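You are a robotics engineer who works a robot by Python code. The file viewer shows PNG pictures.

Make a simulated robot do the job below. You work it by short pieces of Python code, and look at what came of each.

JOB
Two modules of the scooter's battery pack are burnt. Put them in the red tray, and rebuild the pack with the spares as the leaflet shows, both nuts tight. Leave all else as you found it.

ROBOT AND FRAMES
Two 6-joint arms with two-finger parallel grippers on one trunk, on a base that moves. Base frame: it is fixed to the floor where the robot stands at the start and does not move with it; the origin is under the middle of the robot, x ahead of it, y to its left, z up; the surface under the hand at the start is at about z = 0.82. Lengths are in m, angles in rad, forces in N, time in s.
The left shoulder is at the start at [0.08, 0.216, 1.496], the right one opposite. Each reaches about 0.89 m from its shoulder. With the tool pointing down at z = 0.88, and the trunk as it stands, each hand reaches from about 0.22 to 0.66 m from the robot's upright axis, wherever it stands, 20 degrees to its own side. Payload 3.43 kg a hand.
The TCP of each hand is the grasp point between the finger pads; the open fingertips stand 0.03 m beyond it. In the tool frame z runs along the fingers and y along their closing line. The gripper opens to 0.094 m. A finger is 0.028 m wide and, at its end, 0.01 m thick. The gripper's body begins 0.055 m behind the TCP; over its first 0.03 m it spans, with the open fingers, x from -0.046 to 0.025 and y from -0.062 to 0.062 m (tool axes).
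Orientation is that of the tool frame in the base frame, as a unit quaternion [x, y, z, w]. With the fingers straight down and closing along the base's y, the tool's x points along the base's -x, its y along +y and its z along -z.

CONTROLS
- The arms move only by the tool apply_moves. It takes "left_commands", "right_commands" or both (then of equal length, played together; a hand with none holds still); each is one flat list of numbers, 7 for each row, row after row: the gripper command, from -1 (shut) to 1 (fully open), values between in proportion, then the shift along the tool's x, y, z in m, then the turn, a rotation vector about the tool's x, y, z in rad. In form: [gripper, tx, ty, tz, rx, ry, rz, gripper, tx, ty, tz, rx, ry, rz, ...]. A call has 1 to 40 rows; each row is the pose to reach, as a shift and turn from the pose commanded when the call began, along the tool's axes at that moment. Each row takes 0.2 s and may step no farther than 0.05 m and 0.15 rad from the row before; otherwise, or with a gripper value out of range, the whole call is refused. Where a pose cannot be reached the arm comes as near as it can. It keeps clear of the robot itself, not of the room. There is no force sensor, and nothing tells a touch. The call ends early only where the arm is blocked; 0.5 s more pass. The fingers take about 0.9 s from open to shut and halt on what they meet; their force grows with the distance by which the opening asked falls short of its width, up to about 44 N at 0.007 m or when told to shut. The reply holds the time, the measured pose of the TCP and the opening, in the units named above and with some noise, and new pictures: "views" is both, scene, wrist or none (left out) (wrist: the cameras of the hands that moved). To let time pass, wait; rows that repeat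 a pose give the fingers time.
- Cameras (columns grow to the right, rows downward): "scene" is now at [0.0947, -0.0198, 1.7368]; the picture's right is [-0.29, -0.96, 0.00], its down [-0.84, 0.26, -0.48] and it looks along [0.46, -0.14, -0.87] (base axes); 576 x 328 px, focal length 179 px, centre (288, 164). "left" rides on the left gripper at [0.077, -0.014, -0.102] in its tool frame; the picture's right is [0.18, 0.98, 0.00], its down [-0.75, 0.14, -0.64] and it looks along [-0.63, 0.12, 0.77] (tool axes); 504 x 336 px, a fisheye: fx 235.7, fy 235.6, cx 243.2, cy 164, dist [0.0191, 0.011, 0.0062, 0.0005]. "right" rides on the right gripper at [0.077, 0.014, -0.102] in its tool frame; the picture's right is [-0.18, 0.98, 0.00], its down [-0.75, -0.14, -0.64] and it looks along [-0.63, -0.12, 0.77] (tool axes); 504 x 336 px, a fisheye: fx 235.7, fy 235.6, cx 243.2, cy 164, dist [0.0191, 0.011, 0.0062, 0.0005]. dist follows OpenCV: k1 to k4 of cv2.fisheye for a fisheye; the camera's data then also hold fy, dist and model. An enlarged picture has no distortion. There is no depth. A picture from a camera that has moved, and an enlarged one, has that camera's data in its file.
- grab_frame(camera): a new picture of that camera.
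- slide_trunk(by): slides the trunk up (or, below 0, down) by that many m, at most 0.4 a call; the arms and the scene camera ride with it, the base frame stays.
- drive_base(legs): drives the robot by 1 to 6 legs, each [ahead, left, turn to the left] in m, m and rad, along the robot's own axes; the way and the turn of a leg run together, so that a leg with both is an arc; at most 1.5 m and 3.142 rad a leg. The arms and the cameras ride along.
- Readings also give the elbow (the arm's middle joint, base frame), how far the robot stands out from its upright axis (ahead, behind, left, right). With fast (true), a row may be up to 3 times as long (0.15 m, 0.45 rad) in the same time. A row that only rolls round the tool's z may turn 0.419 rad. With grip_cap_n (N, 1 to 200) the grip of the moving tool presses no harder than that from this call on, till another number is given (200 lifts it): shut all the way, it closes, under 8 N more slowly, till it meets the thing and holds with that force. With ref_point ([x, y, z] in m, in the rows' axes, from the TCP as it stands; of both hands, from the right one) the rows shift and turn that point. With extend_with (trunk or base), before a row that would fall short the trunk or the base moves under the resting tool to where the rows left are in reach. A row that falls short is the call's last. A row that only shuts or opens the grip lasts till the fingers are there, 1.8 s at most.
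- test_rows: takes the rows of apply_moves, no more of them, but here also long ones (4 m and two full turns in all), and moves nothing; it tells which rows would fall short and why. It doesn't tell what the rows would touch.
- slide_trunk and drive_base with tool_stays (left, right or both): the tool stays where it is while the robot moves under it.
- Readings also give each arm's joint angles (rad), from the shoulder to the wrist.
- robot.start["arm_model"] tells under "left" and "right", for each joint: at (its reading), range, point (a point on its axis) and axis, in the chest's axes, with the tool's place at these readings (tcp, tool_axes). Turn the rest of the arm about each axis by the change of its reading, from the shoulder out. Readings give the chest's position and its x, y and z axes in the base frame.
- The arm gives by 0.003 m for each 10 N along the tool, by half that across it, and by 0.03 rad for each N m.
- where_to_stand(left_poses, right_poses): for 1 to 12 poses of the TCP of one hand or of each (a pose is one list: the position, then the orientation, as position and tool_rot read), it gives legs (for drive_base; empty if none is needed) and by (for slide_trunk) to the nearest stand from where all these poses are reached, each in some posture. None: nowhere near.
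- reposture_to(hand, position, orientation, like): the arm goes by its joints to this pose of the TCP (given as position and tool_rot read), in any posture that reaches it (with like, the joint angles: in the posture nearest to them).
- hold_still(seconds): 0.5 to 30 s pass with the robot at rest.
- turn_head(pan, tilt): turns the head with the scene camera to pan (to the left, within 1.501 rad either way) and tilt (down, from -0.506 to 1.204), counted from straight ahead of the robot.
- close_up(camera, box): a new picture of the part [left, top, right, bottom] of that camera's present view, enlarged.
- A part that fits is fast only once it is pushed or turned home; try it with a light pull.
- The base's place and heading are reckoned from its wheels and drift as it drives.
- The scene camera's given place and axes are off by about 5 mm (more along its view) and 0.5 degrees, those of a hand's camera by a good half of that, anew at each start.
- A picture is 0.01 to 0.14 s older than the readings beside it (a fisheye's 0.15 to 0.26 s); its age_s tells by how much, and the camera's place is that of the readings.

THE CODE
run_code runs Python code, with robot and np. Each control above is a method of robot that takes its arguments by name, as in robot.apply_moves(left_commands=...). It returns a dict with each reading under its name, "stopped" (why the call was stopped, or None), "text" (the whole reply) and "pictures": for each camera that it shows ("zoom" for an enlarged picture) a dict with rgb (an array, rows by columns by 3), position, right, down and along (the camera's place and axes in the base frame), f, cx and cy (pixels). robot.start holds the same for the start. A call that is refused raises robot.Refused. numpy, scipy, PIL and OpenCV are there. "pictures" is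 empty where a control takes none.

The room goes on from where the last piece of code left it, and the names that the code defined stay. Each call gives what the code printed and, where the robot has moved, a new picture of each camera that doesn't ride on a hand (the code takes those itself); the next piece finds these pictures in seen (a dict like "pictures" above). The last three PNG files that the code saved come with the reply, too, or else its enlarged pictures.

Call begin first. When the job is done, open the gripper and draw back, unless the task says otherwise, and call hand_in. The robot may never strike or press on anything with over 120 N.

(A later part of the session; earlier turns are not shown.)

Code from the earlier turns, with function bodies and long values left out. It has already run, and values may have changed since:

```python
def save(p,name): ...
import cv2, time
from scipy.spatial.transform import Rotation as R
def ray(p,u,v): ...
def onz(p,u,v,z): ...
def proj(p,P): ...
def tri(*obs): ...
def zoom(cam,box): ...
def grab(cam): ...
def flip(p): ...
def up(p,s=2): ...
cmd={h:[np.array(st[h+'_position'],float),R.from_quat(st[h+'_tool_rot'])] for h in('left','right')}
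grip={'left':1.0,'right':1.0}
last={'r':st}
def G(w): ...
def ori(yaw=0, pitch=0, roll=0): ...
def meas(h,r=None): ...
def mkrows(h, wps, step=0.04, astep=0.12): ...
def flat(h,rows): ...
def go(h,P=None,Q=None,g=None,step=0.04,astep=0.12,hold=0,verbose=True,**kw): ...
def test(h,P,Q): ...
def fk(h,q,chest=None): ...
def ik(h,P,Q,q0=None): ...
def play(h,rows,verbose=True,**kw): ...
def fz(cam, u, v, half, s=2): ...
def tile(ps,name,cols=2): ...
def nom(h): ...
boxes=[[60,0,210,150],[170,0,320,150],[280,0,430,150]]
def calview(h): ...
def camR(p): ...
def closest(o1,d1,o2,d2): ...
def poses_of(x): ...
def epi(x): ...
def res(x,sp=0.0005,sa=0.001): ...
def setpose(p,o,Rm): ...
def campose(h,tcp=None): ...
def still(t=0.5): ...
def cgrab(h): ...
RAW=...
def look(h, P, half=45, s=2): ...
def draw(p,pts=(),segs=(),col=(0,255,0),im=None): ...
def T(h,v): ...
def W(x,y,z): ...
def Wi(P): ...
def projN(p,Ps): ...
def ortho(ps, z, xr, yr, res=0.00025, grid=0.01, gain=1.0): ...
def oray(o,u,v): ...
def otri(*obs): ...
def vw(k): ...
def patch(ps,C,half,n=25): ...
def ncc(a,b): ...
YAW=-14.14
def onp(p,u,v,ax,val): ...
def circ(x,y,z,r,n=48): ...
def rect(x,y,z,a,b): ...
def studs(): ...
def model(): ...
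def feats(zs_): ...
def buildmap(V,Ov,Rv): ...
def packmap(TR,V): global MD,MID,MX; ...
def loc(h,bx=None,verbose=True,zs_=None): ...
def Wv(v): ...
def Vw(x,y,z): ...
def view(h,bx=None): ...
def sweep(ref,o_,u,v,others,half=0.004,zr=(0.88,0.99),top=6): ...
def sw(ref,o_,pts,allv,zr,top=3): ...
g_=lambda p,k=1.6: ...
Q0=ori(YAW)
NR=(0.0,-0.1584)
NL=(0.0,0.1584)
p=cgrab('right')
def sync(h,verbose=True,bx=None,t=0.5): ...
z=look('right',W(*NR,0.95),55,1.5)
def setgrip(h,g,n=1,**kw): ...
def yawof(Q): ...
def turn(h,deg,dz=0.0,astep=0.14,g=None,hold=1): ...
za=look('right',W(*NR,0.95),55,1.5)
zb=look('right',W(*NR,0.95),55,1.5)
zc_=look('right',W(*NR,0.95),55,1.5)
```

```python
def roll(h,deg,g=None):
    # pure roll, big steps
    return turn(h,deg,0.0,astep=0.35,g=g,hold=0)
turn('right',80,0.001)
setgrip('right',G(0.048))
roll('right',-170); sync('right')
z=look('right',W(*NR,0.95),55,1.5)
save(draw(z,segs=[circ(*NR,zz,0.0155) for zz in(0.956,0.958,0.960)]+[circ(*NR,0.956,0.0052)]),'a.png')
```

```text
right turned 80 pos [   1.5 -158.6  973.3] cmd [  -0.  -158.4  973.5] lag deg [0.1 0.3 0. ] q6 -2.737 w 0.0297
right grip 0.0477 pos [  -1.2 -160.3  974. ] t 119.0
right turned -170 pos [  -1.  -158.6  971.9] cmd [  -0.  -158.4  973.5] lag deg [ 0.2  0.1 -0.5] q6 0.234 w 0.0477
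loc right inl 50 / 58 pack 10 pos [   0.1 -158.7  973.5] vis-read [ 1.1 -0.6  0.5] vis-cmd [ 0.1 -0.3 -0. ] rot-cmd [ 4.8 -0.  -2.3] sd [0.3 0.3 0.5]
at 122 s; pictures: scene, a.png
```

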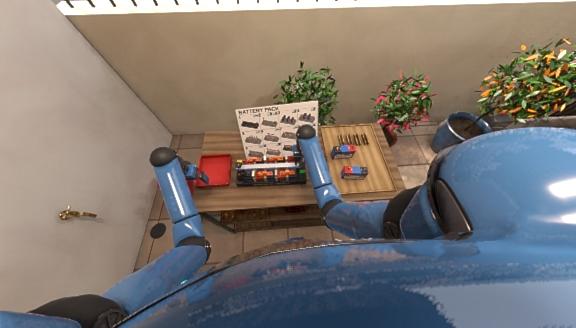

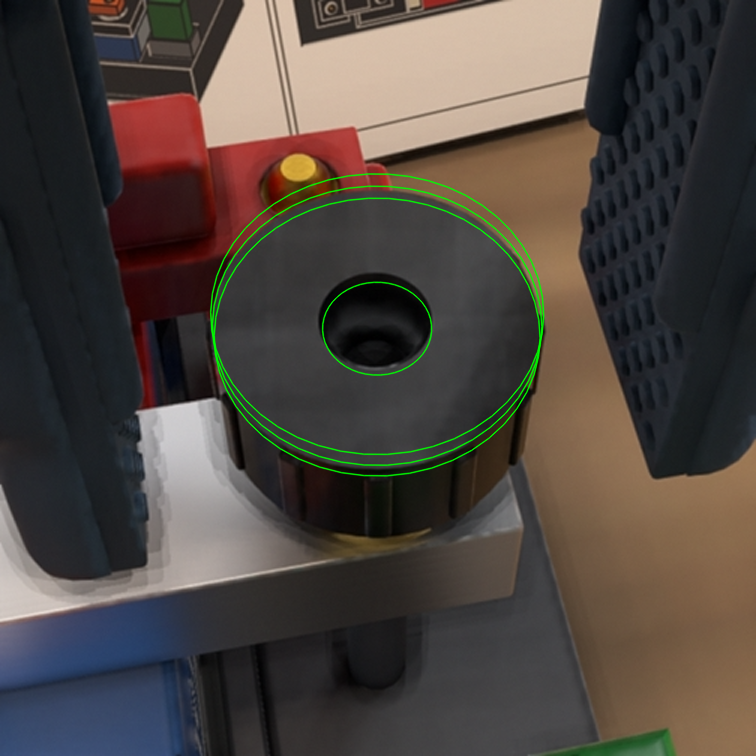

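```python
def nutfit(z,N,zr=(0.954,0.975),free=False):
    g=cv2.GaussianBlur(z['rgb'].astype(np.float32),(0,0),1.2)
    def samp(x,y,zz,r):
        Ps=np.array(circ(x,y,zz,r,72)); u,v=projN(z,Ps); return cv2.remap(g,u[None].astype(np.float32),v[None].astype(np.float32),cv2.INTER_LINEAR)[0]
    def sc(x,y,zz):
        return sum(np.minimum(np.linalg.norm(samp(x,y,zz,r+0.00025)-samp(x,y,zz,r-0.00025),axis=1),25).mean() for r in(0.0053,0.0155))
    best=max((sc(N[0],N[1]+dy,zz),zz,dy) for zz in np.arange(zr[0],zr[1],0.0002) for dy in np.arange(-0.001,0.0011,0.00025))
    return best
print(nutfit(z,NR))
roll('right',-140)
go('right',W(*NR,0.9738),cmd['right'][1])
setgrip('right',-1)
turn('right',305,0.0024)
setgrip('right',G(0.048))
roll('right',-165); sync('right')
z=look('right',W(*NR,0.95),55,1.5); b=nutfit(z,NR); print(b)
save(draw(z,segs=[circ(*NR,b[1],r) for r in(0.0053,0.0155)]),'a.png')
```

```text
(np.float32(49.076195), np.float64(0.9573999999999996), np.float64(0.00025))
right turned -140 pos [   1.2 -158.2  973.1] cmd [   0.1 -158.7  973.5] lag deg [-0.1  0.2 -0.2] q6 2.676 w 0.0477
right at [ 0.4994 -0.223   0.9733] err mm [ 0.4 -0.5 -0.5] ang [-0.1  0.2 -0.2] w 0.0477 t 124.4
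right grip 0.0299 pos [   0.8 -159.   973.6] t 125.5
right turned 305 pos [   0.2 -157.6  975.9] cmd [  -0.  -158.4  976.2] lag deg [-0.2  0.2 -0. ] q6 -2.642 w 0.0299
right grip 0.0479 pos [  -0.1 -157.9  977.2] t 134.7
right turned -165 pos [   0.7 -159.4  976.1] cmd [  -0.  -158.4  976.2] lag deg [ 0.1  0.1 -0.2] q6 0.234 w 0.0479
loc right inl 55 / 65 pack 6 pos [   0.6 -159.1  976. ] vis-read [-0.2  0.4 -0.1] vis-cmd [ 0.6 -0.7 -0.2] rot-cmd [2.9 1.1 1.7] sd [0.4 0.3 0.5]
(np.float32(49.704567), np.float64(0.9583999999999995), np.float64(0.0))
at 138 s; pictures: scene, a.png
```

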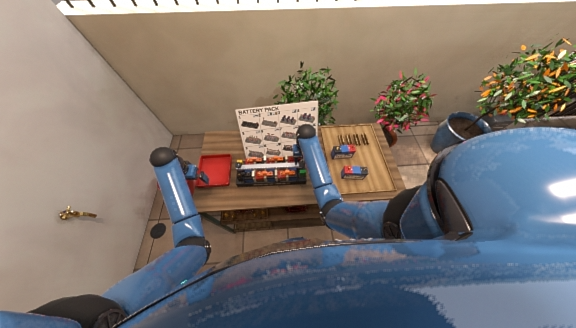

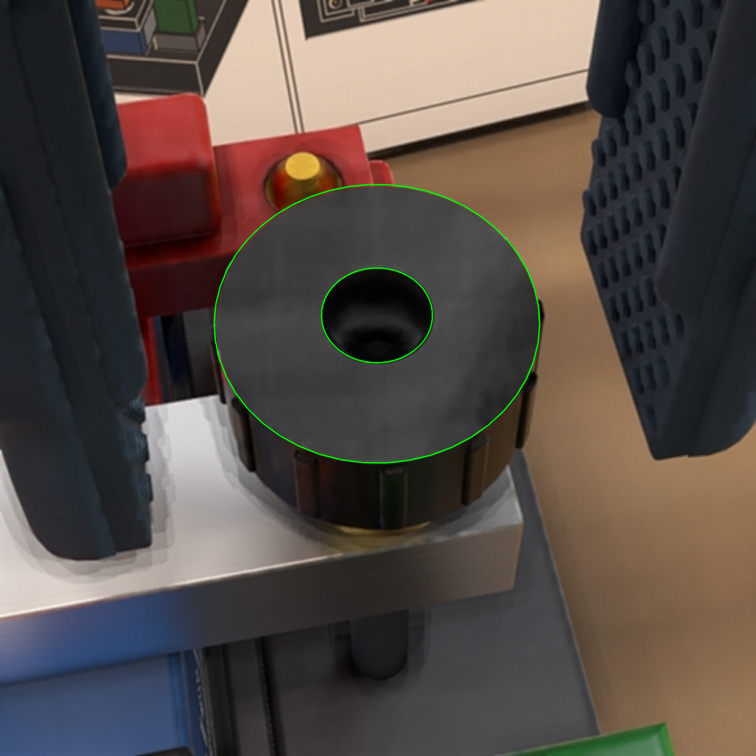

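```python
go('right',W(*NR,0.975),Q0)
setgrip('right',-1,grip_cap_n=4); still(0.5)
za=look('right',W(*NR,0.95),55,1.5)
go('right',W(*NR,0.981),Q0,step=0.002); still(); loc('right')
z=look('right',W(*NR,0.95),55,1.5); b=nutfit(z,NR); print(b)
tile([za,draw(z,segs=[circ(*NR,b[1],r) for r in(0.0053,0.0155)])],'a.png')
```

```text
right at [ 0.4987 -0.2219  0.9752] err mm [-0.3  0.6  0.2] ang [-0.2  0.1 -0.1] w 0.0479 t 138.4
right grip 0.0286 pos [   0.6 -157.7  973.8] t 142.2
right at [ 0.4987 -0.2212  0.9805] err mm [-0.3  1.3 -0.5] ang [-0.2  0.3 -0.1] w 0.0285 t 143.8
loc right inl 77 / 87 pack 23 pos [   0.  -158.2  980.8] vis-read [ 0.7 -1.   0.1] vis-cmd [ 0.   0.2 -0.2] rot-cmd [-4.5  3.7 -1.2] sd [0.3 0.2 0.4]
(np.float32(43.28773), np.float64(0.9577999999999995), np.float64(0.0))
at 144 s; pictures: scene, a.png
```

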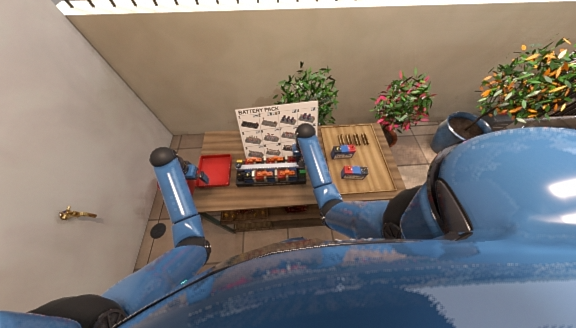

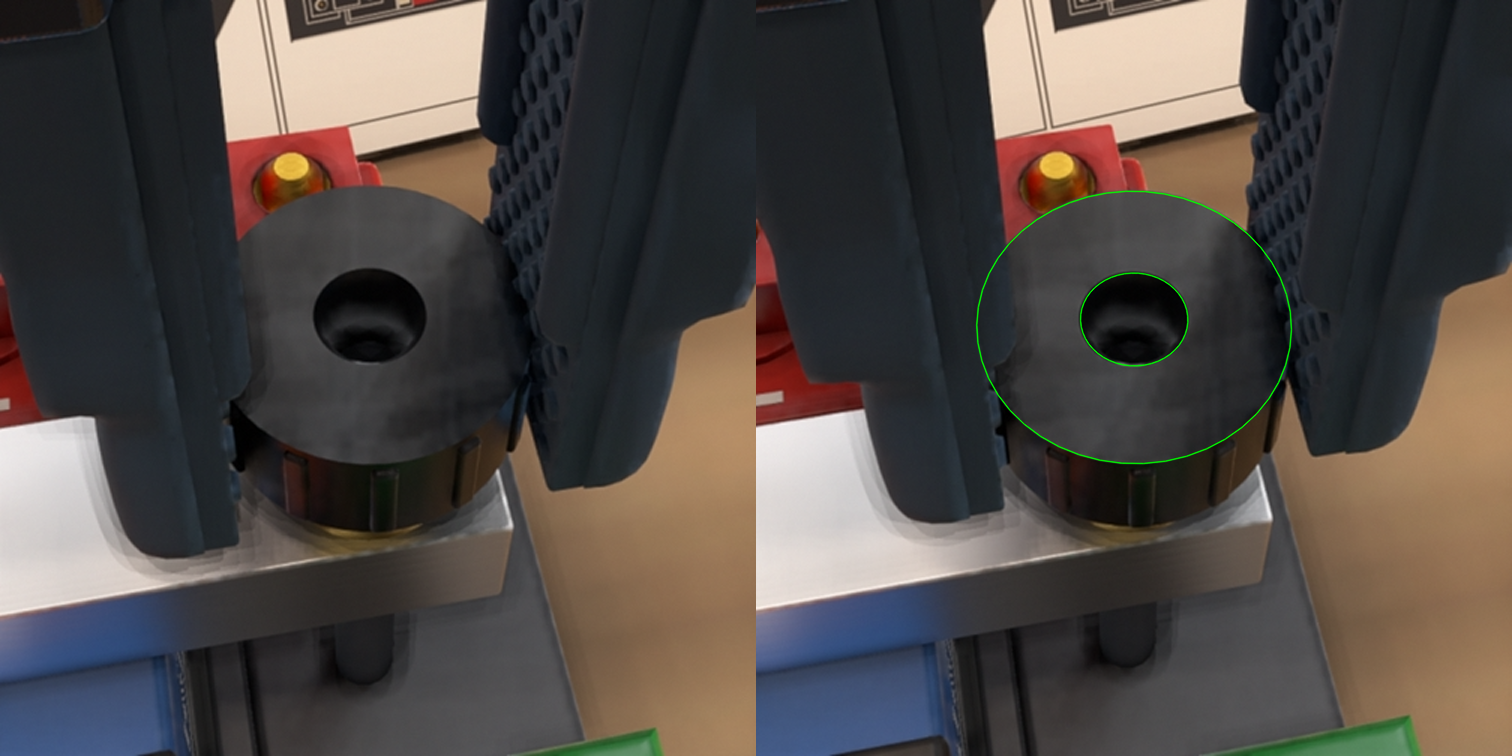

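```python
TOT={'right':475,'left':0}
def stroke(h,N,ztop,back,deg,dz,cap=25):
    # starts and ends at the pack's yaw with open fingers
    if grip[h]<G(0.045): setgrip(h,G(0.048))
    roll(h,back)
    go(h,W(*N,ztop+0.0168),cmd[h][1],verbose=False)
    setgrip(h,-1,grip_cap_n=cap)
    turn(h,deg,dz); TOT[h]+=deg
    setgrip(h,G(0.048))
    roll(h,-(back+deg)); sync(h)
    z=look(h,W(*N,0.95),55,1.5); b=nutfit(z,N); print('TOTAL',TOT[h],'nut top',round(b[1]*1000,1),b)
    return draw(z,segs=[circ(*N,b[1],r) for r in(0.0053,0.0155)]),b[1]
a,zt=stroke('right',NR,0.958,-140,305,0.0013)
b,zt=stroke('right',NR,zt,-140,305,0.0013)
tile([a,b],'a.png')
```

```text
right grip 0.0472 pos [  -0.4 -157.   980.3] t 145.7
right turned -140 pos [   1.2 -158.7  981. ] cmd [  -0.  -158.4  981. ] lag deg [-0.2  0.3 -0.3] q6 2.681 w 0.0472
right grip 0.0282 pos [  -0.4 -158.7  974.6] t 149.7
right turned 305 pos [   0.1 -157.9  973.8] cmd [  -0.  -158.4  976.1] lag deg [-0.1  0.3  0.1] q6 -2.651 w 0.028
right grip 0.0479 pos [   0.2 -157.5  975. ] t 159.7
right turned -165 pos [  -0.6 -157.9  976.5] cmd [  -0.  -158.4  976.1] lag deg [-0.1  0.4 -0.2] q6 0.236 w 0.0479
loc right inl 55 / 65 pack 10 pos [  -0.3 -158.3  976.6] vis-read [ 0.2 -0.4  0.1] vis-cmd [-0.3  0.1  0.5] rot-cmd [-2.2  5.3 -0.4] sd [0.3 0.2 0.4]
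TOTAL 780 nut top 959.6 (np.float32(49.08532), np.float64(0.9595999999999993), np.float64(0.00025))
right turned -140 pos [  -1.  -157.7  977.5] cmd [  -0.3 -158.3  976.6] lag deg [-0.   0.  -0.4] q6 2.684 w 0.0479
right grip 0.0292 pos [   1.8 -158.7  977.2] t 166.6
right turned 305 pos [   1.9 -157.9  977.2] cmd [  -0.  -158.4  977.7] lag deg [-0.2 -0.3  0.1] q6 -2.648 w 0.0286
right grip 0.0473 pos [   0.7 -157.6  978.1] t 176.4
right turned -165 pos [  -0.6 -158.3  978.2] cmd [  -0.  -158.4  977.7] lag deg [ 0.1 -0.2 -0.2] q6 0.236 w 0.0473
loc right inl 58 / 68 pack 9 pos [  -1.  -158.3  978.3] vis-read [-0.3  0.1  0.1] vis-cmd [-1.   0.1  0.6] rot-cmd [ 2.1 -3.4 -1.5] sd [0.3 0.3 0.5]
TOTAL 1085 nut top 960.2 (np.float32(49.46466), np.float64(0.9601999999999993), np.float64(0.00025))
at 180 s; pictures: scene, a.png
```

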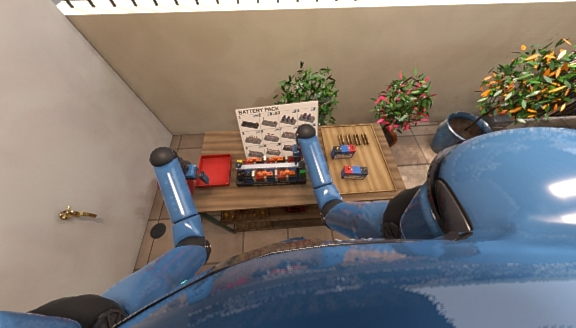

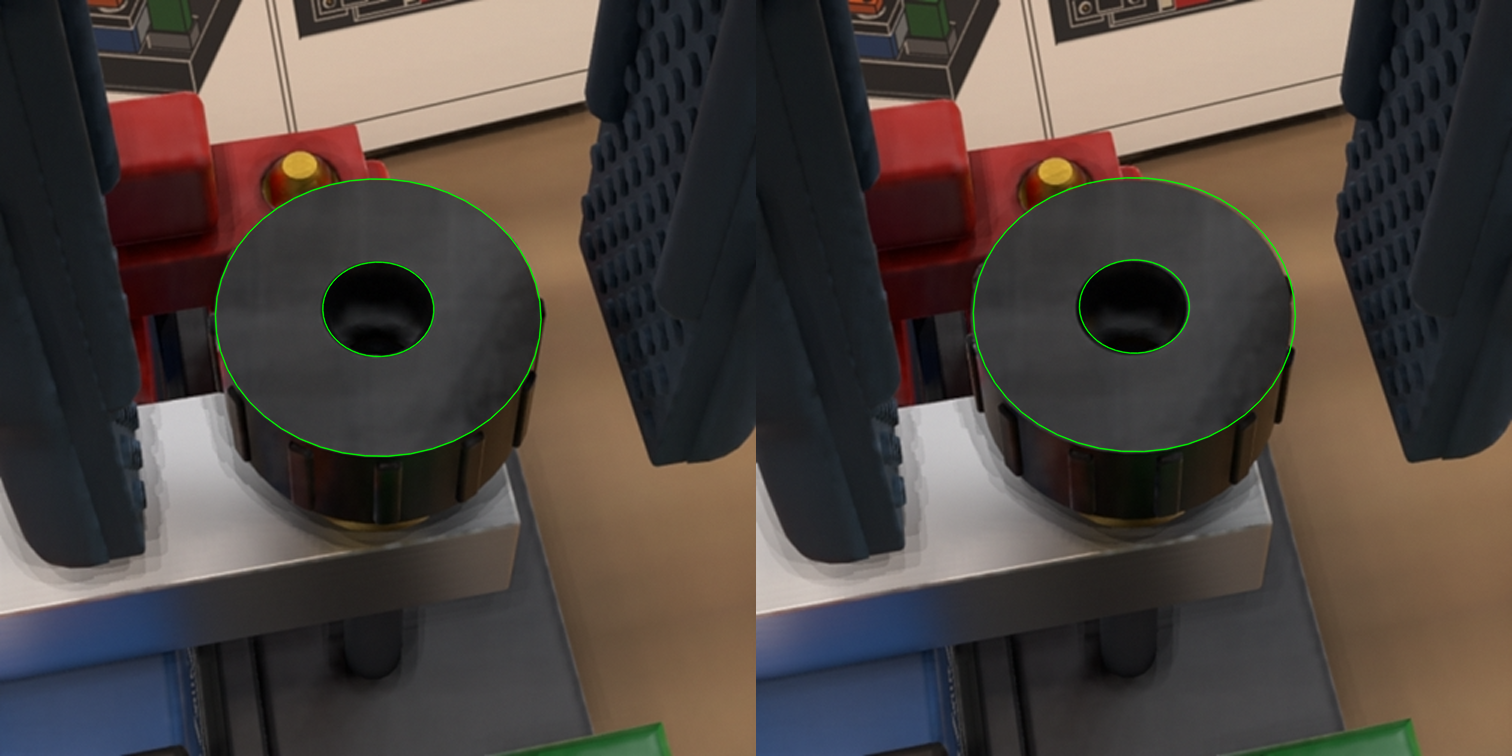

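```python
def lightpull(h,N,ztop):
    go(h,W(*N,ztop+0.0165),Q0,verbose=False)
    setgrip(h,-1,grip_cap_n=4)
    go(h,W(*N,ztop+0.0215),Q0,step=0.002,verbose=False); sync(h,False)
    z=look(h,W(*N,0.955),55,1.5); b=nutfit(z,N,(0.954,0.98)); print('pull: nut top',round(b[1]*1000,1),'was',round(ztop*1000,1))
    return b[1]-ztop>0.003,draw(z,segs=[circ(*N,b[1],r) for r in(0.0053,0.0155)])
for i in range(3):
    free,pic=lightpull('right',NR,zt)
    if free: break
    a,zt=stroke('right',NR,zt,-140,305,0.0011)
save(pic,'a.png'); print(free)
```

```text
right grip 0.0304 pos [   0.7 -157.   977.8] t 182.7
pull: nut top 960.4 was 960.2
right grip 0.0476 pos [   1.2 -158.2  981.9] t 185.4
right turned -140 pos [   1.  -157.3  981.2] cmd [   0.6 -158.4  981.3] lag deg [ 0.1  0.1 -0.1] q6 2.677 w 0.0476
right grip 0.0299 pos [   1.4 -157.   976.4] t 189.4
right turned 305 pos [   0.2 -158.6  977.4] cmd [  -0.  -158.4  978.1] lag deg [ 0.  -0.2  0.1] q6 -2.646 w 0.0295
right grip 0.0479 pos [  -1.5 -157.9  978.4] t 198.6
right turned -165 pos [  -0.3 -158.3  978.8] cmd [  -0.  -158.4  978.1] lag deg [-0.1  0.  -0. ] q6 0.232 w 0.0479
loc right inl 63 / 76 pack 9 pos [   0.3 -159.3  978.9] vis-read [ 1.2 -0.4  0.6] vis-cmd [ 0.3 -0.9  0.8] rot-cmd [-0.8  3.6  4.2] sd [0.3 0.2 0.4]
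TOTAL 1390 nut top 961.8 (np.float32(49.009968), np.float64(0.9617999999999991), np.float64(0.0))
right grip 0.0304 pos [   0.3 -158.3  978.4] t 204.9
pull: nut top 961.2 was 961.8
right grip 0.0474 pos [  -1.1 -158.2  982.6] t 207.8
right turned -140 pos [   0.2 -157.4  981.5] cmd [   0.1 -158.1  982.3] lag deg [ 0.1 -0.1  0.1] q6 2.679 w 0.0474
right grip 0.0299 pos [   0.4 -158.7  978.4] t 211.8
right turned 305 pos [   0.9 -158.3  979.2] cmd [  -0.  -158.4  979.7] lag deg [0.  0.1 0.1] q6 -2.646 w 0.0299
right grip 0.0478 pos [   0.8 -158.7  978.9] t 221.2
right turned -165 pos [  -0.8 -156.6  981.1] cmd [  -0.  -158.4  979.7] lag deg [-0.   0.1 -0.1] q6 0.236 w 0.0478
loc right inl 65 / 75 pack 9 pos [  -0.5 -157.3  980.4] vis-read [ 0.3 -0.7 -0.5] vis-cmd [-0.5  1.1  0.7] rot-cmd [1.7 0.5 1. ] sd [0.4 0.3 0.5]
TOTAL 1695 nut top 961.6 (np.float32(49.201843), np.float64(0.9615999999999991), np.float64(0.0005))
right grip 0.0291 pos [   0.7 -157.8  978. ] t 229.1
pull: nut top 966.8 was 961.6
True
at 231 s; pictures: scene, a.png
```

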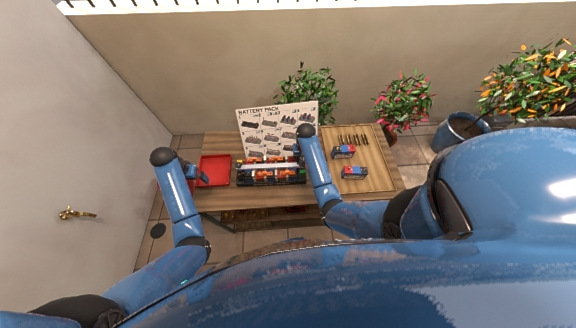

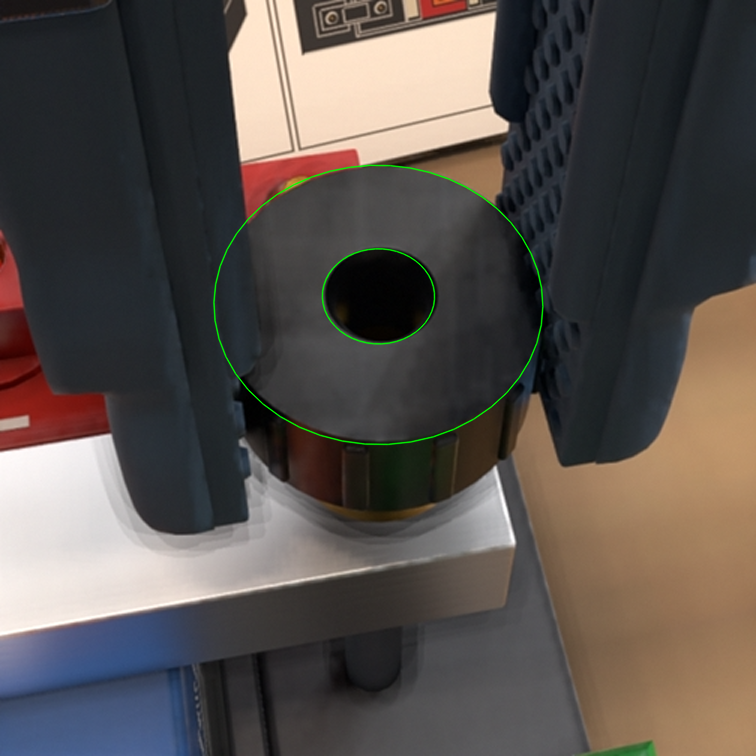

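```python
setgrip('right',-1,grip_cap_n=12)
go('right',W(*NR,1.012),Q0,step=0.005); sync('right')
za=look('right',W(*NR,0.945),55,1.5)
PARK={'nutR':(0.085,-0.255)}
go('right',W(*PARK['nutR'],1.012),Q0)
go('right',W(*PARK['nutR'],0.885),Q0,step=0.025); sync('right')
zb=look('right',T('right',[0,0,0.03]),55,1.5)
def tcirc(h,c,r): return [T(h,[c[0]+r*np.cos(a),c[1]+r*np.sin(a),c[2]]) for a in np.linspace(0,2*np.pi,49)]
tile([za,draw(zb,segs=[tcirc('right',[0,0,0.0165],r) for r in(0.0053,0.0155)])],'a.png')
```

```text
right grip 0.0286 pos [   0.7 -158.2  981.9] t 231.2
right at [ 0.4983 -0.2223  1.0132] err mm [-0.7  0.2  1.2] ang [-0.1 -0.1 -0.1] w 0.0286 t 232.7
loc right inl 167 / 183 pack 28 pos [  -0.4 -158.5 1013.1] vis-read [ 0.6 -0.2  0.1] vis-cmd [-0.4 -0.1  1.1] rot-cmd [-2.8 -2.3 -0.3] sd [0.2 0.2 0.4]
right at [ 0.5591 -0.3383  1.0102] err mm [ 1.2 -1.4 -1.8] ang [ 0.1  0.2 -0.1] w 0.0286 t 234.5
right at [ 0.5593 -0.3348  0.8819] err mm [ 1.4  2.1 -3.1] ang [ 0.   0.2 -0.1] w 0.0286 t 236.1
loc right inl 0 / 3 pack 0 pos [  86.  -252.7  881.9] vis-read [ 0.4 -0.3  0.2] vis-cmd [ 1.   2.3 -3.1] rot-cmd [-0.5  3.9 -2. ] sd [0.9 0.8 0.9]
at 237 s; pictures: scene, a.png
```

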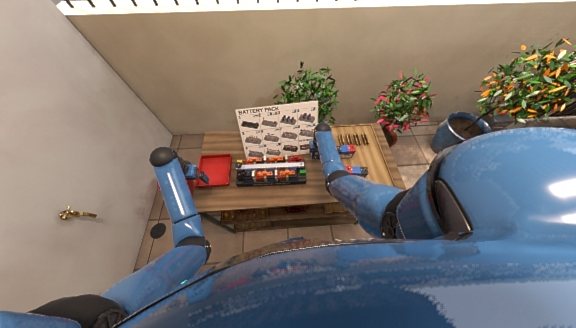

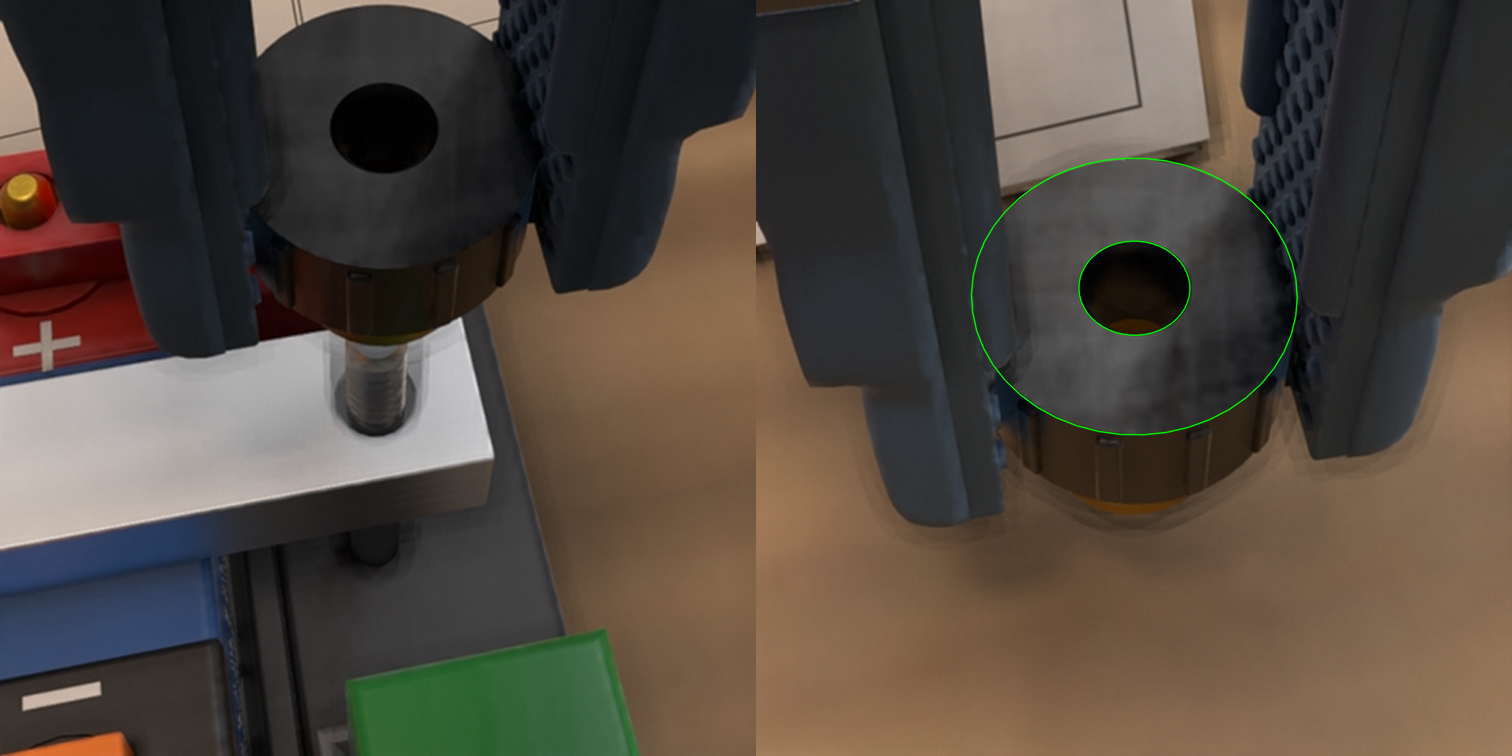

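```python
def nutinhand(h):
    z=look(h,T(h,[0,0,0.03]),55,1.5); g=cv2.GaussianBlur(z['rgb'].astype(np.float32),(0,0),1.2)
    def samp(c,r):
        u,v=projN(z,np.array(tcirc(h,c,r))); return cv2.remap(g,u[None].astype(np.float32),v[None].astype(np.float32),cv2.INTER_LINEAR)[0]
    sc=lambda c:sum(np.minimum(np.linalg.norm(samp(c,r+0.00025)-samp(c,r-0.00025),axis=1),25).mean() for r in(0.0053,0.0155))
    b=max((sc([0,dy,zz]),zz,dy) for zz in np.arange(0.008,0.024,0.0002) for dy in(-0.0005,0,0.0005)); return b,z
setgrip('right',-1,grip_cap_n=4)
for zz in(0.871,0.867,0.864,0.861):
    go('right',W(*PARK['nutR'],zz),Q0,step=0.005,verbose=False); still(); b,z=nutinhand('right'); zt_=meas('right')[0][2]
    print(zz,zt_,'nut top in hand',round(b[1]*1000,1),'nut bottom z',round((zt_-b[1]-0.028)*1000,1))
    if b[1]<0.0153: break
save(z,'a.png')
```

```text
right grip 0.0287 pos [  85.9 -252.4  882.2] t 237.2
0.871 0.8711 nut top in hand 16.6 nut bottom z 826.5
0.867 0.8679 nut top in hand 16.6 nut bottom z 823.3
0.864 0.8632 nut top in hand 16.6 nut bottom z 818.6
0.861 0.8622 nut top in hand 14.8 nut bottom z 819.4
at 242 s; pictures: scene, a.png
```

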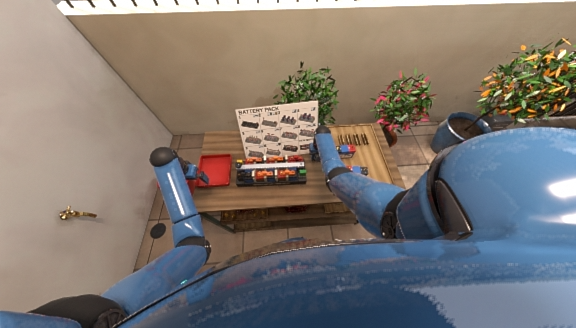

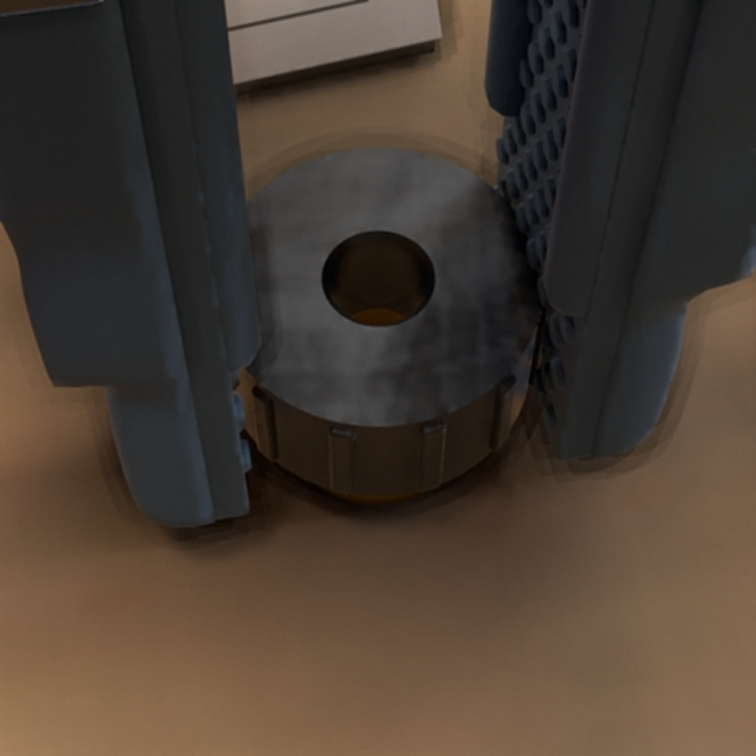

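```python
ZT=0.819
setgrip('right',G(0.048))
go('right',W(*PARK['nutR'],0.93),Q0,step=0.02); still(); za=look('right',W(*PARK['nutR'],0.84),55,1.5)
go('right',W(0.03,-0.27,1.0),Q0)
go('left',W(*NL,1.02),Q0,g=G(0.048)); sync('left')
go('left',W(*NL,0.995),Q0); sync('left')
go('left',W(*NL,0.9728),Q0,step=0.01); sync('left')
z=look('left',W(*NL,0.95),55,1.5); print(nutfit(z,NL)); zL_tight=z
tile([draw(za,segs=[circ(*PARK['nutR'],0.847,0.0155)]),draw(z,segs=model())],'a.png')
```

```text
right grip 0.0476 pos [  85.4 -255.7  861.5] t 242.7
right at [ 0.5561 -0.3382  0.9309] err mm [-1.8 -1.3  0.9] ang [ 0.6 -0.2  0. ] w 0.0476 t 244.0
right at [ 0.5    -0.3377  0.999 ] err mm [-0.9  0.4 -1. ] ang [ 0.6 -0.2  0.1] w 0.0476 t 245.5
left at [0.5774 0.0856 1.0174] err mm [ 1.   0.9 -2.6] ang [ 0.  -0.   0.1] w 0.0477 t 247.1
loc left inl 176 / 193 pack 18 pos [   0.7  161.1 1017.4] vis-read [-0.1  1.5  0.2] vis-cmd [ 0.7  2.7 -2.6] rot-cmd [-1.9 -0.6  2.1] sd [0.2 0.2 0.4]
left at [0.5764 0.0826 0.9955] err mm [-0.  -2.1  0.5] ang [-0.1  0.   0.1] w 0.0477 t 248.3
loc left inl 84 / 97 pack 16 pos [ -0.3 157.3 995.1] vis-read [-0.6  0.7 -0.5] vis-cmd [-0.3 -1.1  0.1] rot-cmd [-1.5 -1.8  1.7] sd [0.2 0.2 0.4]
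left at [0.5752 0.0835 0.9727] err mm [-1.2 -1.2 -0.1] ang [ 0.1 -0.  -0.3] w 0.0477 t 249.7
loc left inl 8 / 10 pack 7 pos [ -0.3 157.3 972.7] vis-read [ 0.4  0.3 -0.3] vis-cmd [-0.3 -1.1 -0.1] rot-cmd [ 2.5 -1.7 -3.9] sd [0.2 0.3 0.6]
(np.float32(48.803135), np.float64(0.9559999999999997), np.float64(0.0))
at 250 s; pictures: scene, a.png
```

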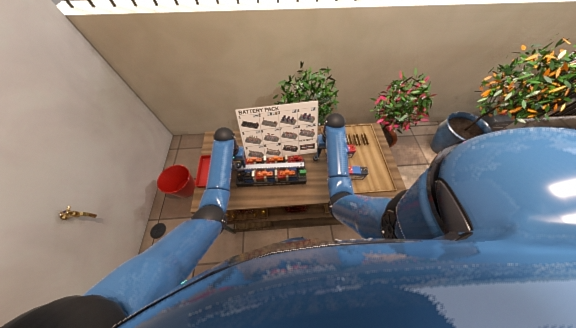

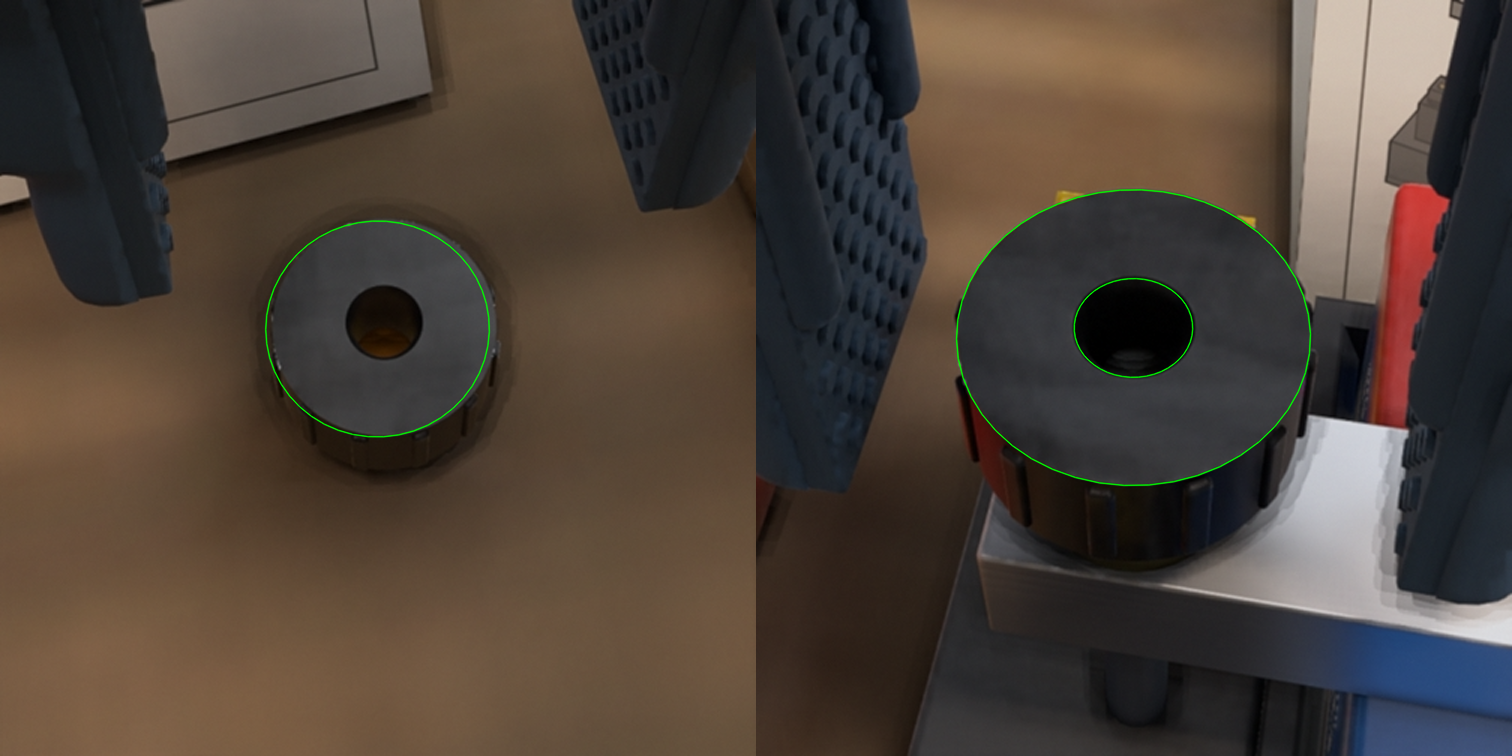

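```python
print(last['r']['left_joint angles'])
a,zt=stroke('left',NL,0.956,-155,310,0.0011,cap=200)
b,zt=stroke('left',NL,zt,-155,310,0.0011)
tile([a,b],'a.png')
```

```text
[-0.262, 0.457, 0.0, 1.204, -0.003, -1.662, 0.01]
left turned -155 pos [ -0.8 157.1 974.6] cmd [ -0.3 157.3 972.7] lag deg [-0.   0.3 -0.2] q6 -2.698 w 0.0477
left grip 0.0277 pos [ -0.  157.5 975.1] t 253.7
left turned 310 pos [  0.  157.4 975.6] cmd [  0.  158.4 973.9] lag deg [0.2 0.  0.2] q6 2.717 w 0.0277
left grip 0.0478 pos [ -0.4 158.8 974.9] t 263.1
left turned -155 pos [  0.  158.6 974.6] cmd [  0.  158.4 973.9] lag deg [-0.1  0.  -0.1] q6 0.005 w 0.0478
loc left inl 13 / 19 pack 10 pos [ -0.1 158.8 974.4] vis-read [-0.2  0.3 -0.3] vis-cmd [-0.1  0.4  0.5] rot-cmd [-0.1  0.1  3. ] sd [0.2 0.2 0.5]
TOTAL 310 nut top 957.4 (np.float32(48.520668), np.float64(0.9573999999999996), np.float64(0.00025))
left turned -155 pos [ -0.2 158.2 976.4] cmd [ -0.1 158.8 974.4] lag deg [-0.1 -0.1 -0.3] q6 -2.7 w 0.0478
left grip 0.0286 pos [  0.  158.1 974.8] t 269.8
left turned 310 pos [ -0.  157.9 977.4] cmd [  0.  158.4 975.3] lag deg [-0.1  0.  -0.1] q6 2.714 w 0.028
left grip 0.0481 pos [  1.5 157.2 977. ] t 279.0
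left turned -155 pos [  0.7 158.1 978.2] cmd [  0.  158.4 975.3] lag deg [ 0.1 -0.  -0.4] q6 0.005 w 0.0481
loc left inl 12 / 16 pack 10 pos [  0.5 158.3 977.9] vis-read [ 0.   0.4 -0.2] vis-cmd [ 0.5 -0.1  2.6] rot-cmd [ 1.8  0.1 -5.2] sd [0.2 0.3 0.5]
TOTAL 620 nut top 959.2 (np.float32(48.392666), np.float64(0.9591999999999994), np.float64(0.0))
at 282 s; pictures: scene, a.png
```

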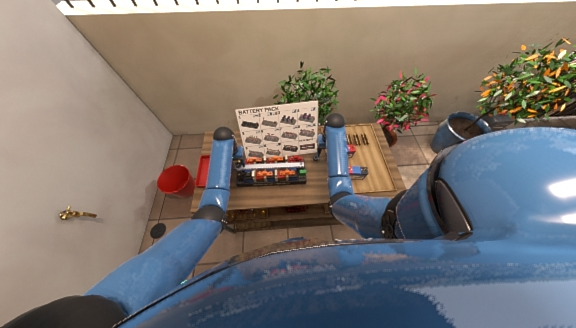

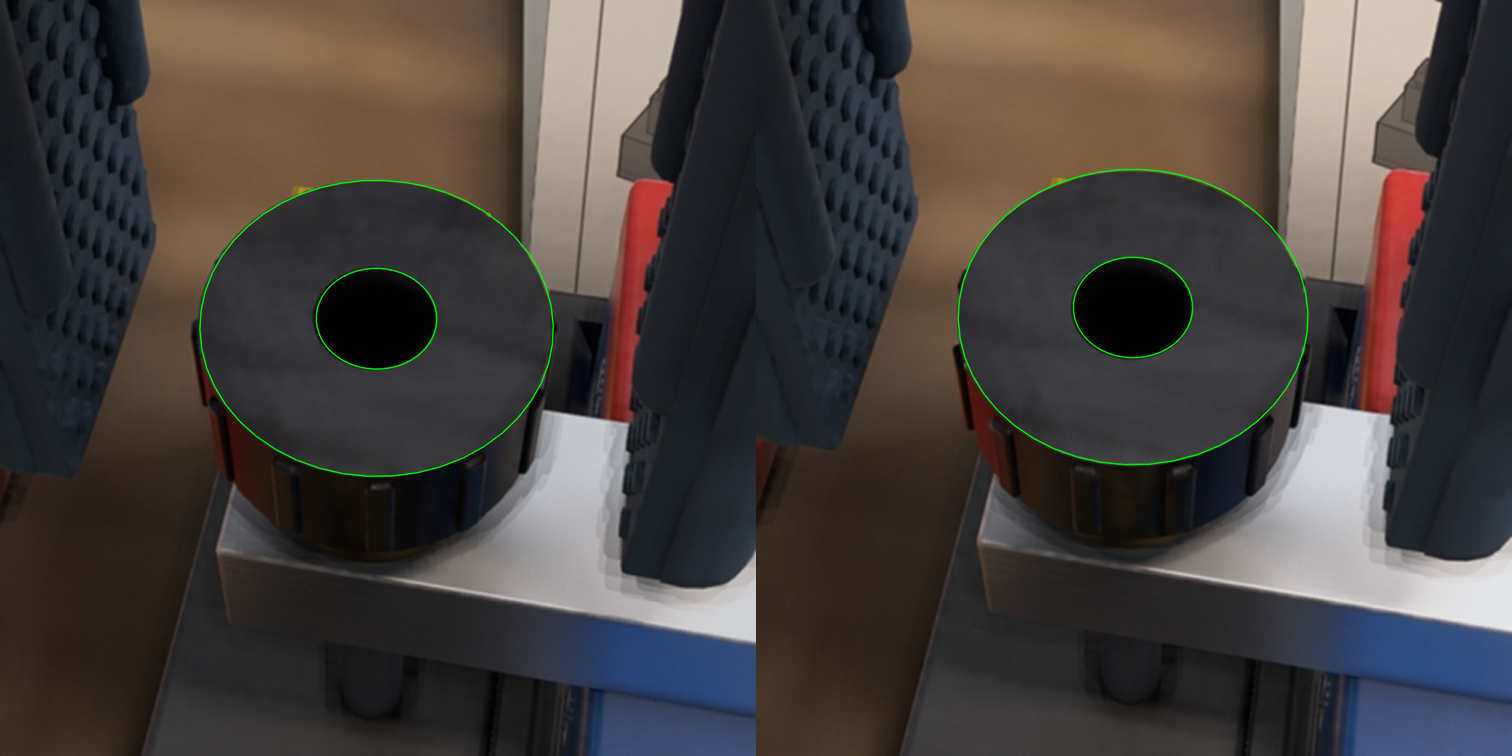

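```python
for i in range(3): a,zt=stroke('left',NL,zt,-155,310,0.0011)
free,pic=lightpull('left',NL,zt); print(free); save(pic,'a.png')
```

```text
left turned -155 pos [  1.  159.3 976.3] cmd [  0.5 158.3 977.9] lag deg [0.1 0.2 0.2] q6 -2.697 w 0.0481
left grip 0.0287 pos [  1.1 157.6 975.7] t 286.0
left turned 310 pos [ -0.9 158.4 975.1] cmd [  0.  158.4 977.1] lag deg [-0.4  0.1  0.3] q6 2.716 w 0.028
left grip 0.048 pos [ -1.  158.5 974.4] t 295.5
left turned -155 pos [ -0.5 158.3 974.4] cmd [  0.  158.4 977.1] lag deg [0.1 0.1 0.1] q6 0.009 w 0.048
loc left inl 13 / 17 pack 11 pos [ -0.5 158.8 974.6] vis-read [-0.   0.1  0.2] vis-cmd [-0.5  0.4 -2.5] rot-cmd [-0.3  2.   2. ] sd [0.2 0.2 0.5]
TOTAL 930 nut top 959.6 (np.float32(49.21286), np.float64(0.9595999999999993), np.float64(0.0))
left turned -155 pos [ -1.2 158.6 976. ] cmd [ -0.5 158.8 974.6] lag deg [-0.1  0.3 -0.4] q6 -2.704 w 0.048
left grip 0.0288 pos [ -0.  158.3 978.1] t 302.1
left turned 310 pos [ -0.4 158.  977.7] cmd [  0.  158.4 977.5] lag deg [-0.2  0.1 -0.1] q6 2.71 w 0.0287
left grip 0.0477 pos [ -0.3 156.9 977.6] t 311.5
left turned -155 pos [  0.5 159.6 977.6] cmd [  0.  158.4 977.5] lag deg [-0.1  0.1 -0.2] q6 0.002 w 0.0477
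loc left inl 14 / 21 pack 11 pos [  0.3 159.4 977.8] vis-read [ 0.1 -0.3  0.2] vis-cmd [0.3 1.  0.3] rot-cmd [-2.  -0.1 -0.7] sd [0.2 0.2 0.5]
TOTAL 1240 nut top 960.6 (np.float32(48.559193), np.float64(0.9605999999999992), np.float64(0.0))
left turned -155 pos [ -1.4 157.2 979.3] cmd [  0.3 159.4 977.8] lag deg [ 0.1  0.  -0.4] q6 -2.704 w 0.0477
left grip 0.0294 pos [ -0.7 157.9 977.7] t 318.2
left turned 310 pos [ -0.4 157.9 978.8] cmd [  0.  158.4 978.5] lag deg [0.  0.3 0.2] q6 2.717 w 0.029
left grip 0.048 pos [ -0.5 158.  979. ] t 327.8
left turned -155 pos [ -0.6 158.2 978.9] cmd [  0.  158.4 978.5] lag deg [-0.  -0.1  0. ] q6 0.007 w 0.048
loc left inl 15 / 22 pack 11 pos [ -0.5 158.  978.2] vis-read [ 0.1 -0.2 -0.8] vis-cmd [-0.5 -0.4 -0.3] rot-cmd [ 0.7 -1.9  0.5] sd [0.2 0.2 0.5]
TOTAL 1550 nut top 960.8 (np.float32(48.94001), np.float64(0.9607999999999992), np.float64(0.0))
left grip 0.0301 pos [ -0.1 158.3 979. ] t 332.9
pull: nut top 965.4 was 960.8
True
at 334 s; pictures: scene, a.png
```

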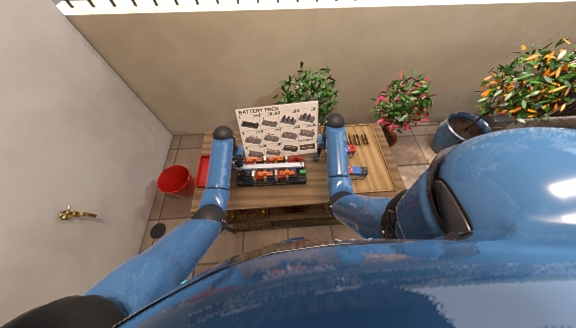

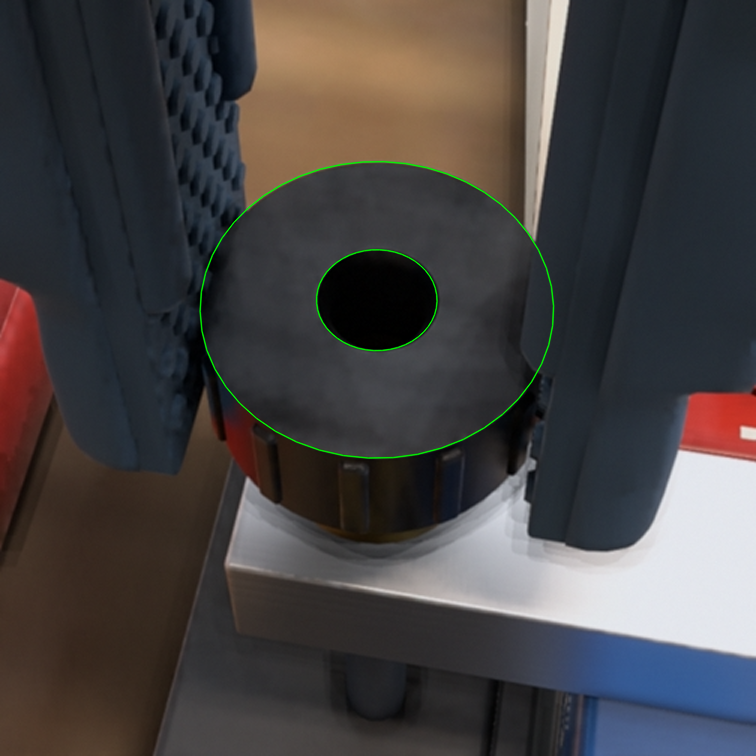

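```python
setgrip('left',-1,grip_cap_n=12)
go('left',W(*NL,1.012),Q0,step=0.005)
PARK['nutL']=(-0.115,0.35)
go('left',W(*PARK['nutL'],1.0),Q0)
go('left',W(*PARK['nutL'],0.885),Q0,step=0.025); sync('left')
b,z=nutinhand('left'); print(b)
setgrip('left',-1,grip_cap_n=4)
for zz in(0.868,0.8625,0.860):
    go('left',W(*PARK['nutL'],zz),Q0,step=0.005,verbose=False); still(); b2,z=nutinhand('left'); zt_=meas('left')[0][2]
    print(zz,zt_,'nut top in hand',round(b2[1]*1000,1),'nut bottom z',round((zt_-b2[1]-0.028)*1000,1))
    if b2[1]<b[1]-0.0008: break
save(z,'a.png')
```

```text
left grip 0.0296 pos [ -0.7 157.9 983.2] t 335.1
left at [0.5758 0.0837 1.011 ] err mm [-0.6 -1.  -1. ] ang [-0.1  0.1  0.1] w 0.0295 t 336.7
left at [0.5121 0.2987 1.0002] err mm [0.4 0.1 0.2] ang [-0.1  0.1  0.1] w 0.0295 t 338.4
left at [0.5115 0.2968 0.8862] err mm [-0.2 -1.8  1.2] ang [-0.1  0.1  0.1] w 0.0295 t 339.9
loc left inl 0 / 0 pack 0 pos [-114.8  347.9  887.7] vis-read [0. 0. 0.] vis-cmd [ 0.2 -2.1  2.7] rot-cmd [-2.2  1.7  2.3] sd [1. 1. 1.]
(np.float32(44.157364), np.float64(0.017000000000000022), 0)
left grip 0.0299 pos [-114.6  347.9  887.2] t 340.9
0.868 0.8683 nut top in hand 17.0 nut bottom z 823.3
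0.8625 0.8651 nut top in hand 16.6 nut bottom z 820.5
0.86 0.8612 nut top in hand 13.8 nut bottom z 819.4
at 345 s; pictures: scene, a.png
```

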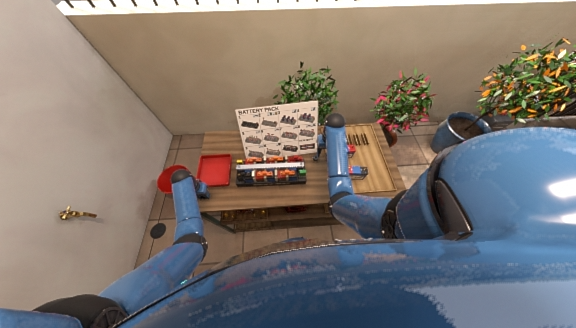

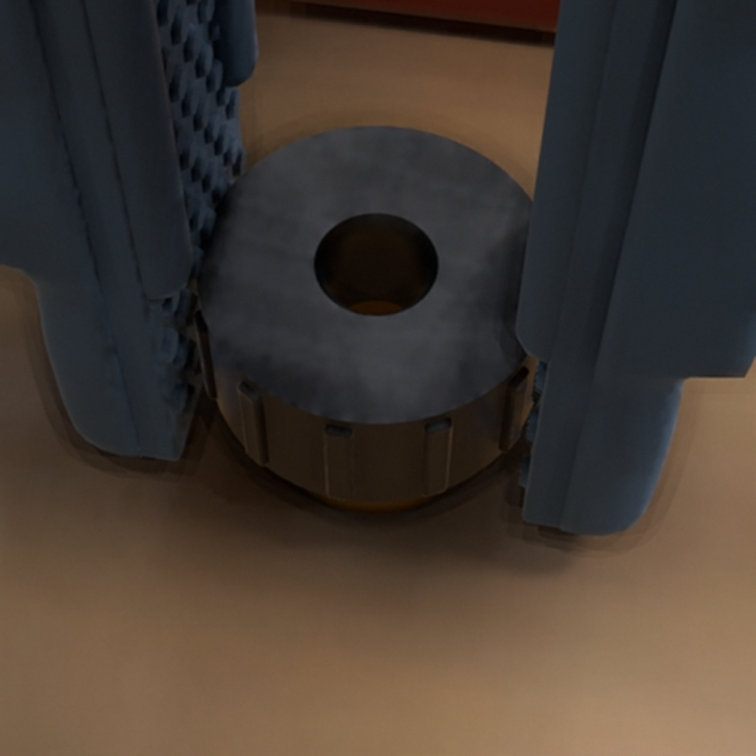

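```python
setgrip('left',G(0.048))
go('left',W(*PARK['nutL'],0.93),Q0,step=0.02); still(); za=look('left',W(*PARK['nutL'],0.84),55,1.0)
go('left',W(-0.10,0.36,1.0),Q0)
def autoboxes(h,nb=3,S=140):
    p=setpose(RAW[h],*campose(h)); u,v=projN(p,MX); c=(MX-p['position'])@p['along']
    ok=(c>0.03)&(u>0)&(u<504)&(v>0)&(v<336)&~((v>185)&(u>70)&(u<425))
    w=np.where(np.array([Wi(a)[0] for a in MX])<0.08,4.0,1.0)*ok; out=[]
    for _ in range(nb):
        best=max(((w*((u>a)&(u<a+S)&(v>b)&(v<b+S))).sum(),a,b) for a in range(20,504-S-19,16) for b in range(0,150,20))
        if best[0]<4: break
        _,a,b=best; out.append([a,b,a+S,b+S]); w=w*~((u>a)&(u<a+S)&(v>b)&(v<b+S))
    return out or boxes[1:2]
_sync=sync
def sync(h,verbose=True,bx=None,t=0.5):
    still(t); tcp,n_=loc(h,bx or autoboxes(h),verbose)
    if n_>=8: cmd[h]=[tcp[0].copy(),tcp[1]]
    else:
        P,Q=meas(h); a=0.6
        cmd[h]=[cmd[h][0]+a*(P-cmd[h][0]),R.from_rotvec(a*(Q*cmd[h][1].inv()).as_rotvec())*cmd[h][1]]
        rr_=dict(last['r']); rr_[h+'_position']=list(cmd[h][0]); rr_[h+'_tool_rot']=list(cmd[h][1].as_quat()); last['r']=rr_
    return n_
QP=ori(YAW+90); QM=ori(YAW-90)
go('right',W(0,0,1.0),QP,g=G(0.036)); sync('right')
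p=cgrab('right')
save(up(flip(p)),'a.png'); z=look('right',W(0,-0.02,0.925),60,1.5)
save(draw(z,segs=model()[:24]+[rect(0,0,0.928,0.011,0.172)]),'b.png'); save(draw(za,segs=[circ(*PARK['nutL'],0.847,0.0155)]),'c.png')
```

```text
left grip 0.0475 pos [-115.3  349.1  858.4] t 345.6
left at [0.5096 0.2995 0.929 ] err mm [-2.1  0.9 -1. ] ang [-0.1  0.   0.1] w 0.0475 t 346.8
left at [0.5293 0.3047 0.9979] err mm [ 0.6  0.1 -2.1] ang [-0.1  0.   0.1] w 0.0475 t 348.2
right at [ 0.5374 -0.0682  1.0011] err mm [-0.3  0.7  1.1] ang [0.4 0.  0.2] w 0.0355 t 351.7
loc right inl 509 / 579 pack 19 pos [ -1.3   1.4 999.8] vis-read [-1.   0.4 -1.3] vis-cmd [-1.3  1.4 -0.2] rot-cmd [5.2 4.  2. ] sd [0.2 0.2 0.2]
at 352 s; pictures: scene, a.png, b.png, c.png
```

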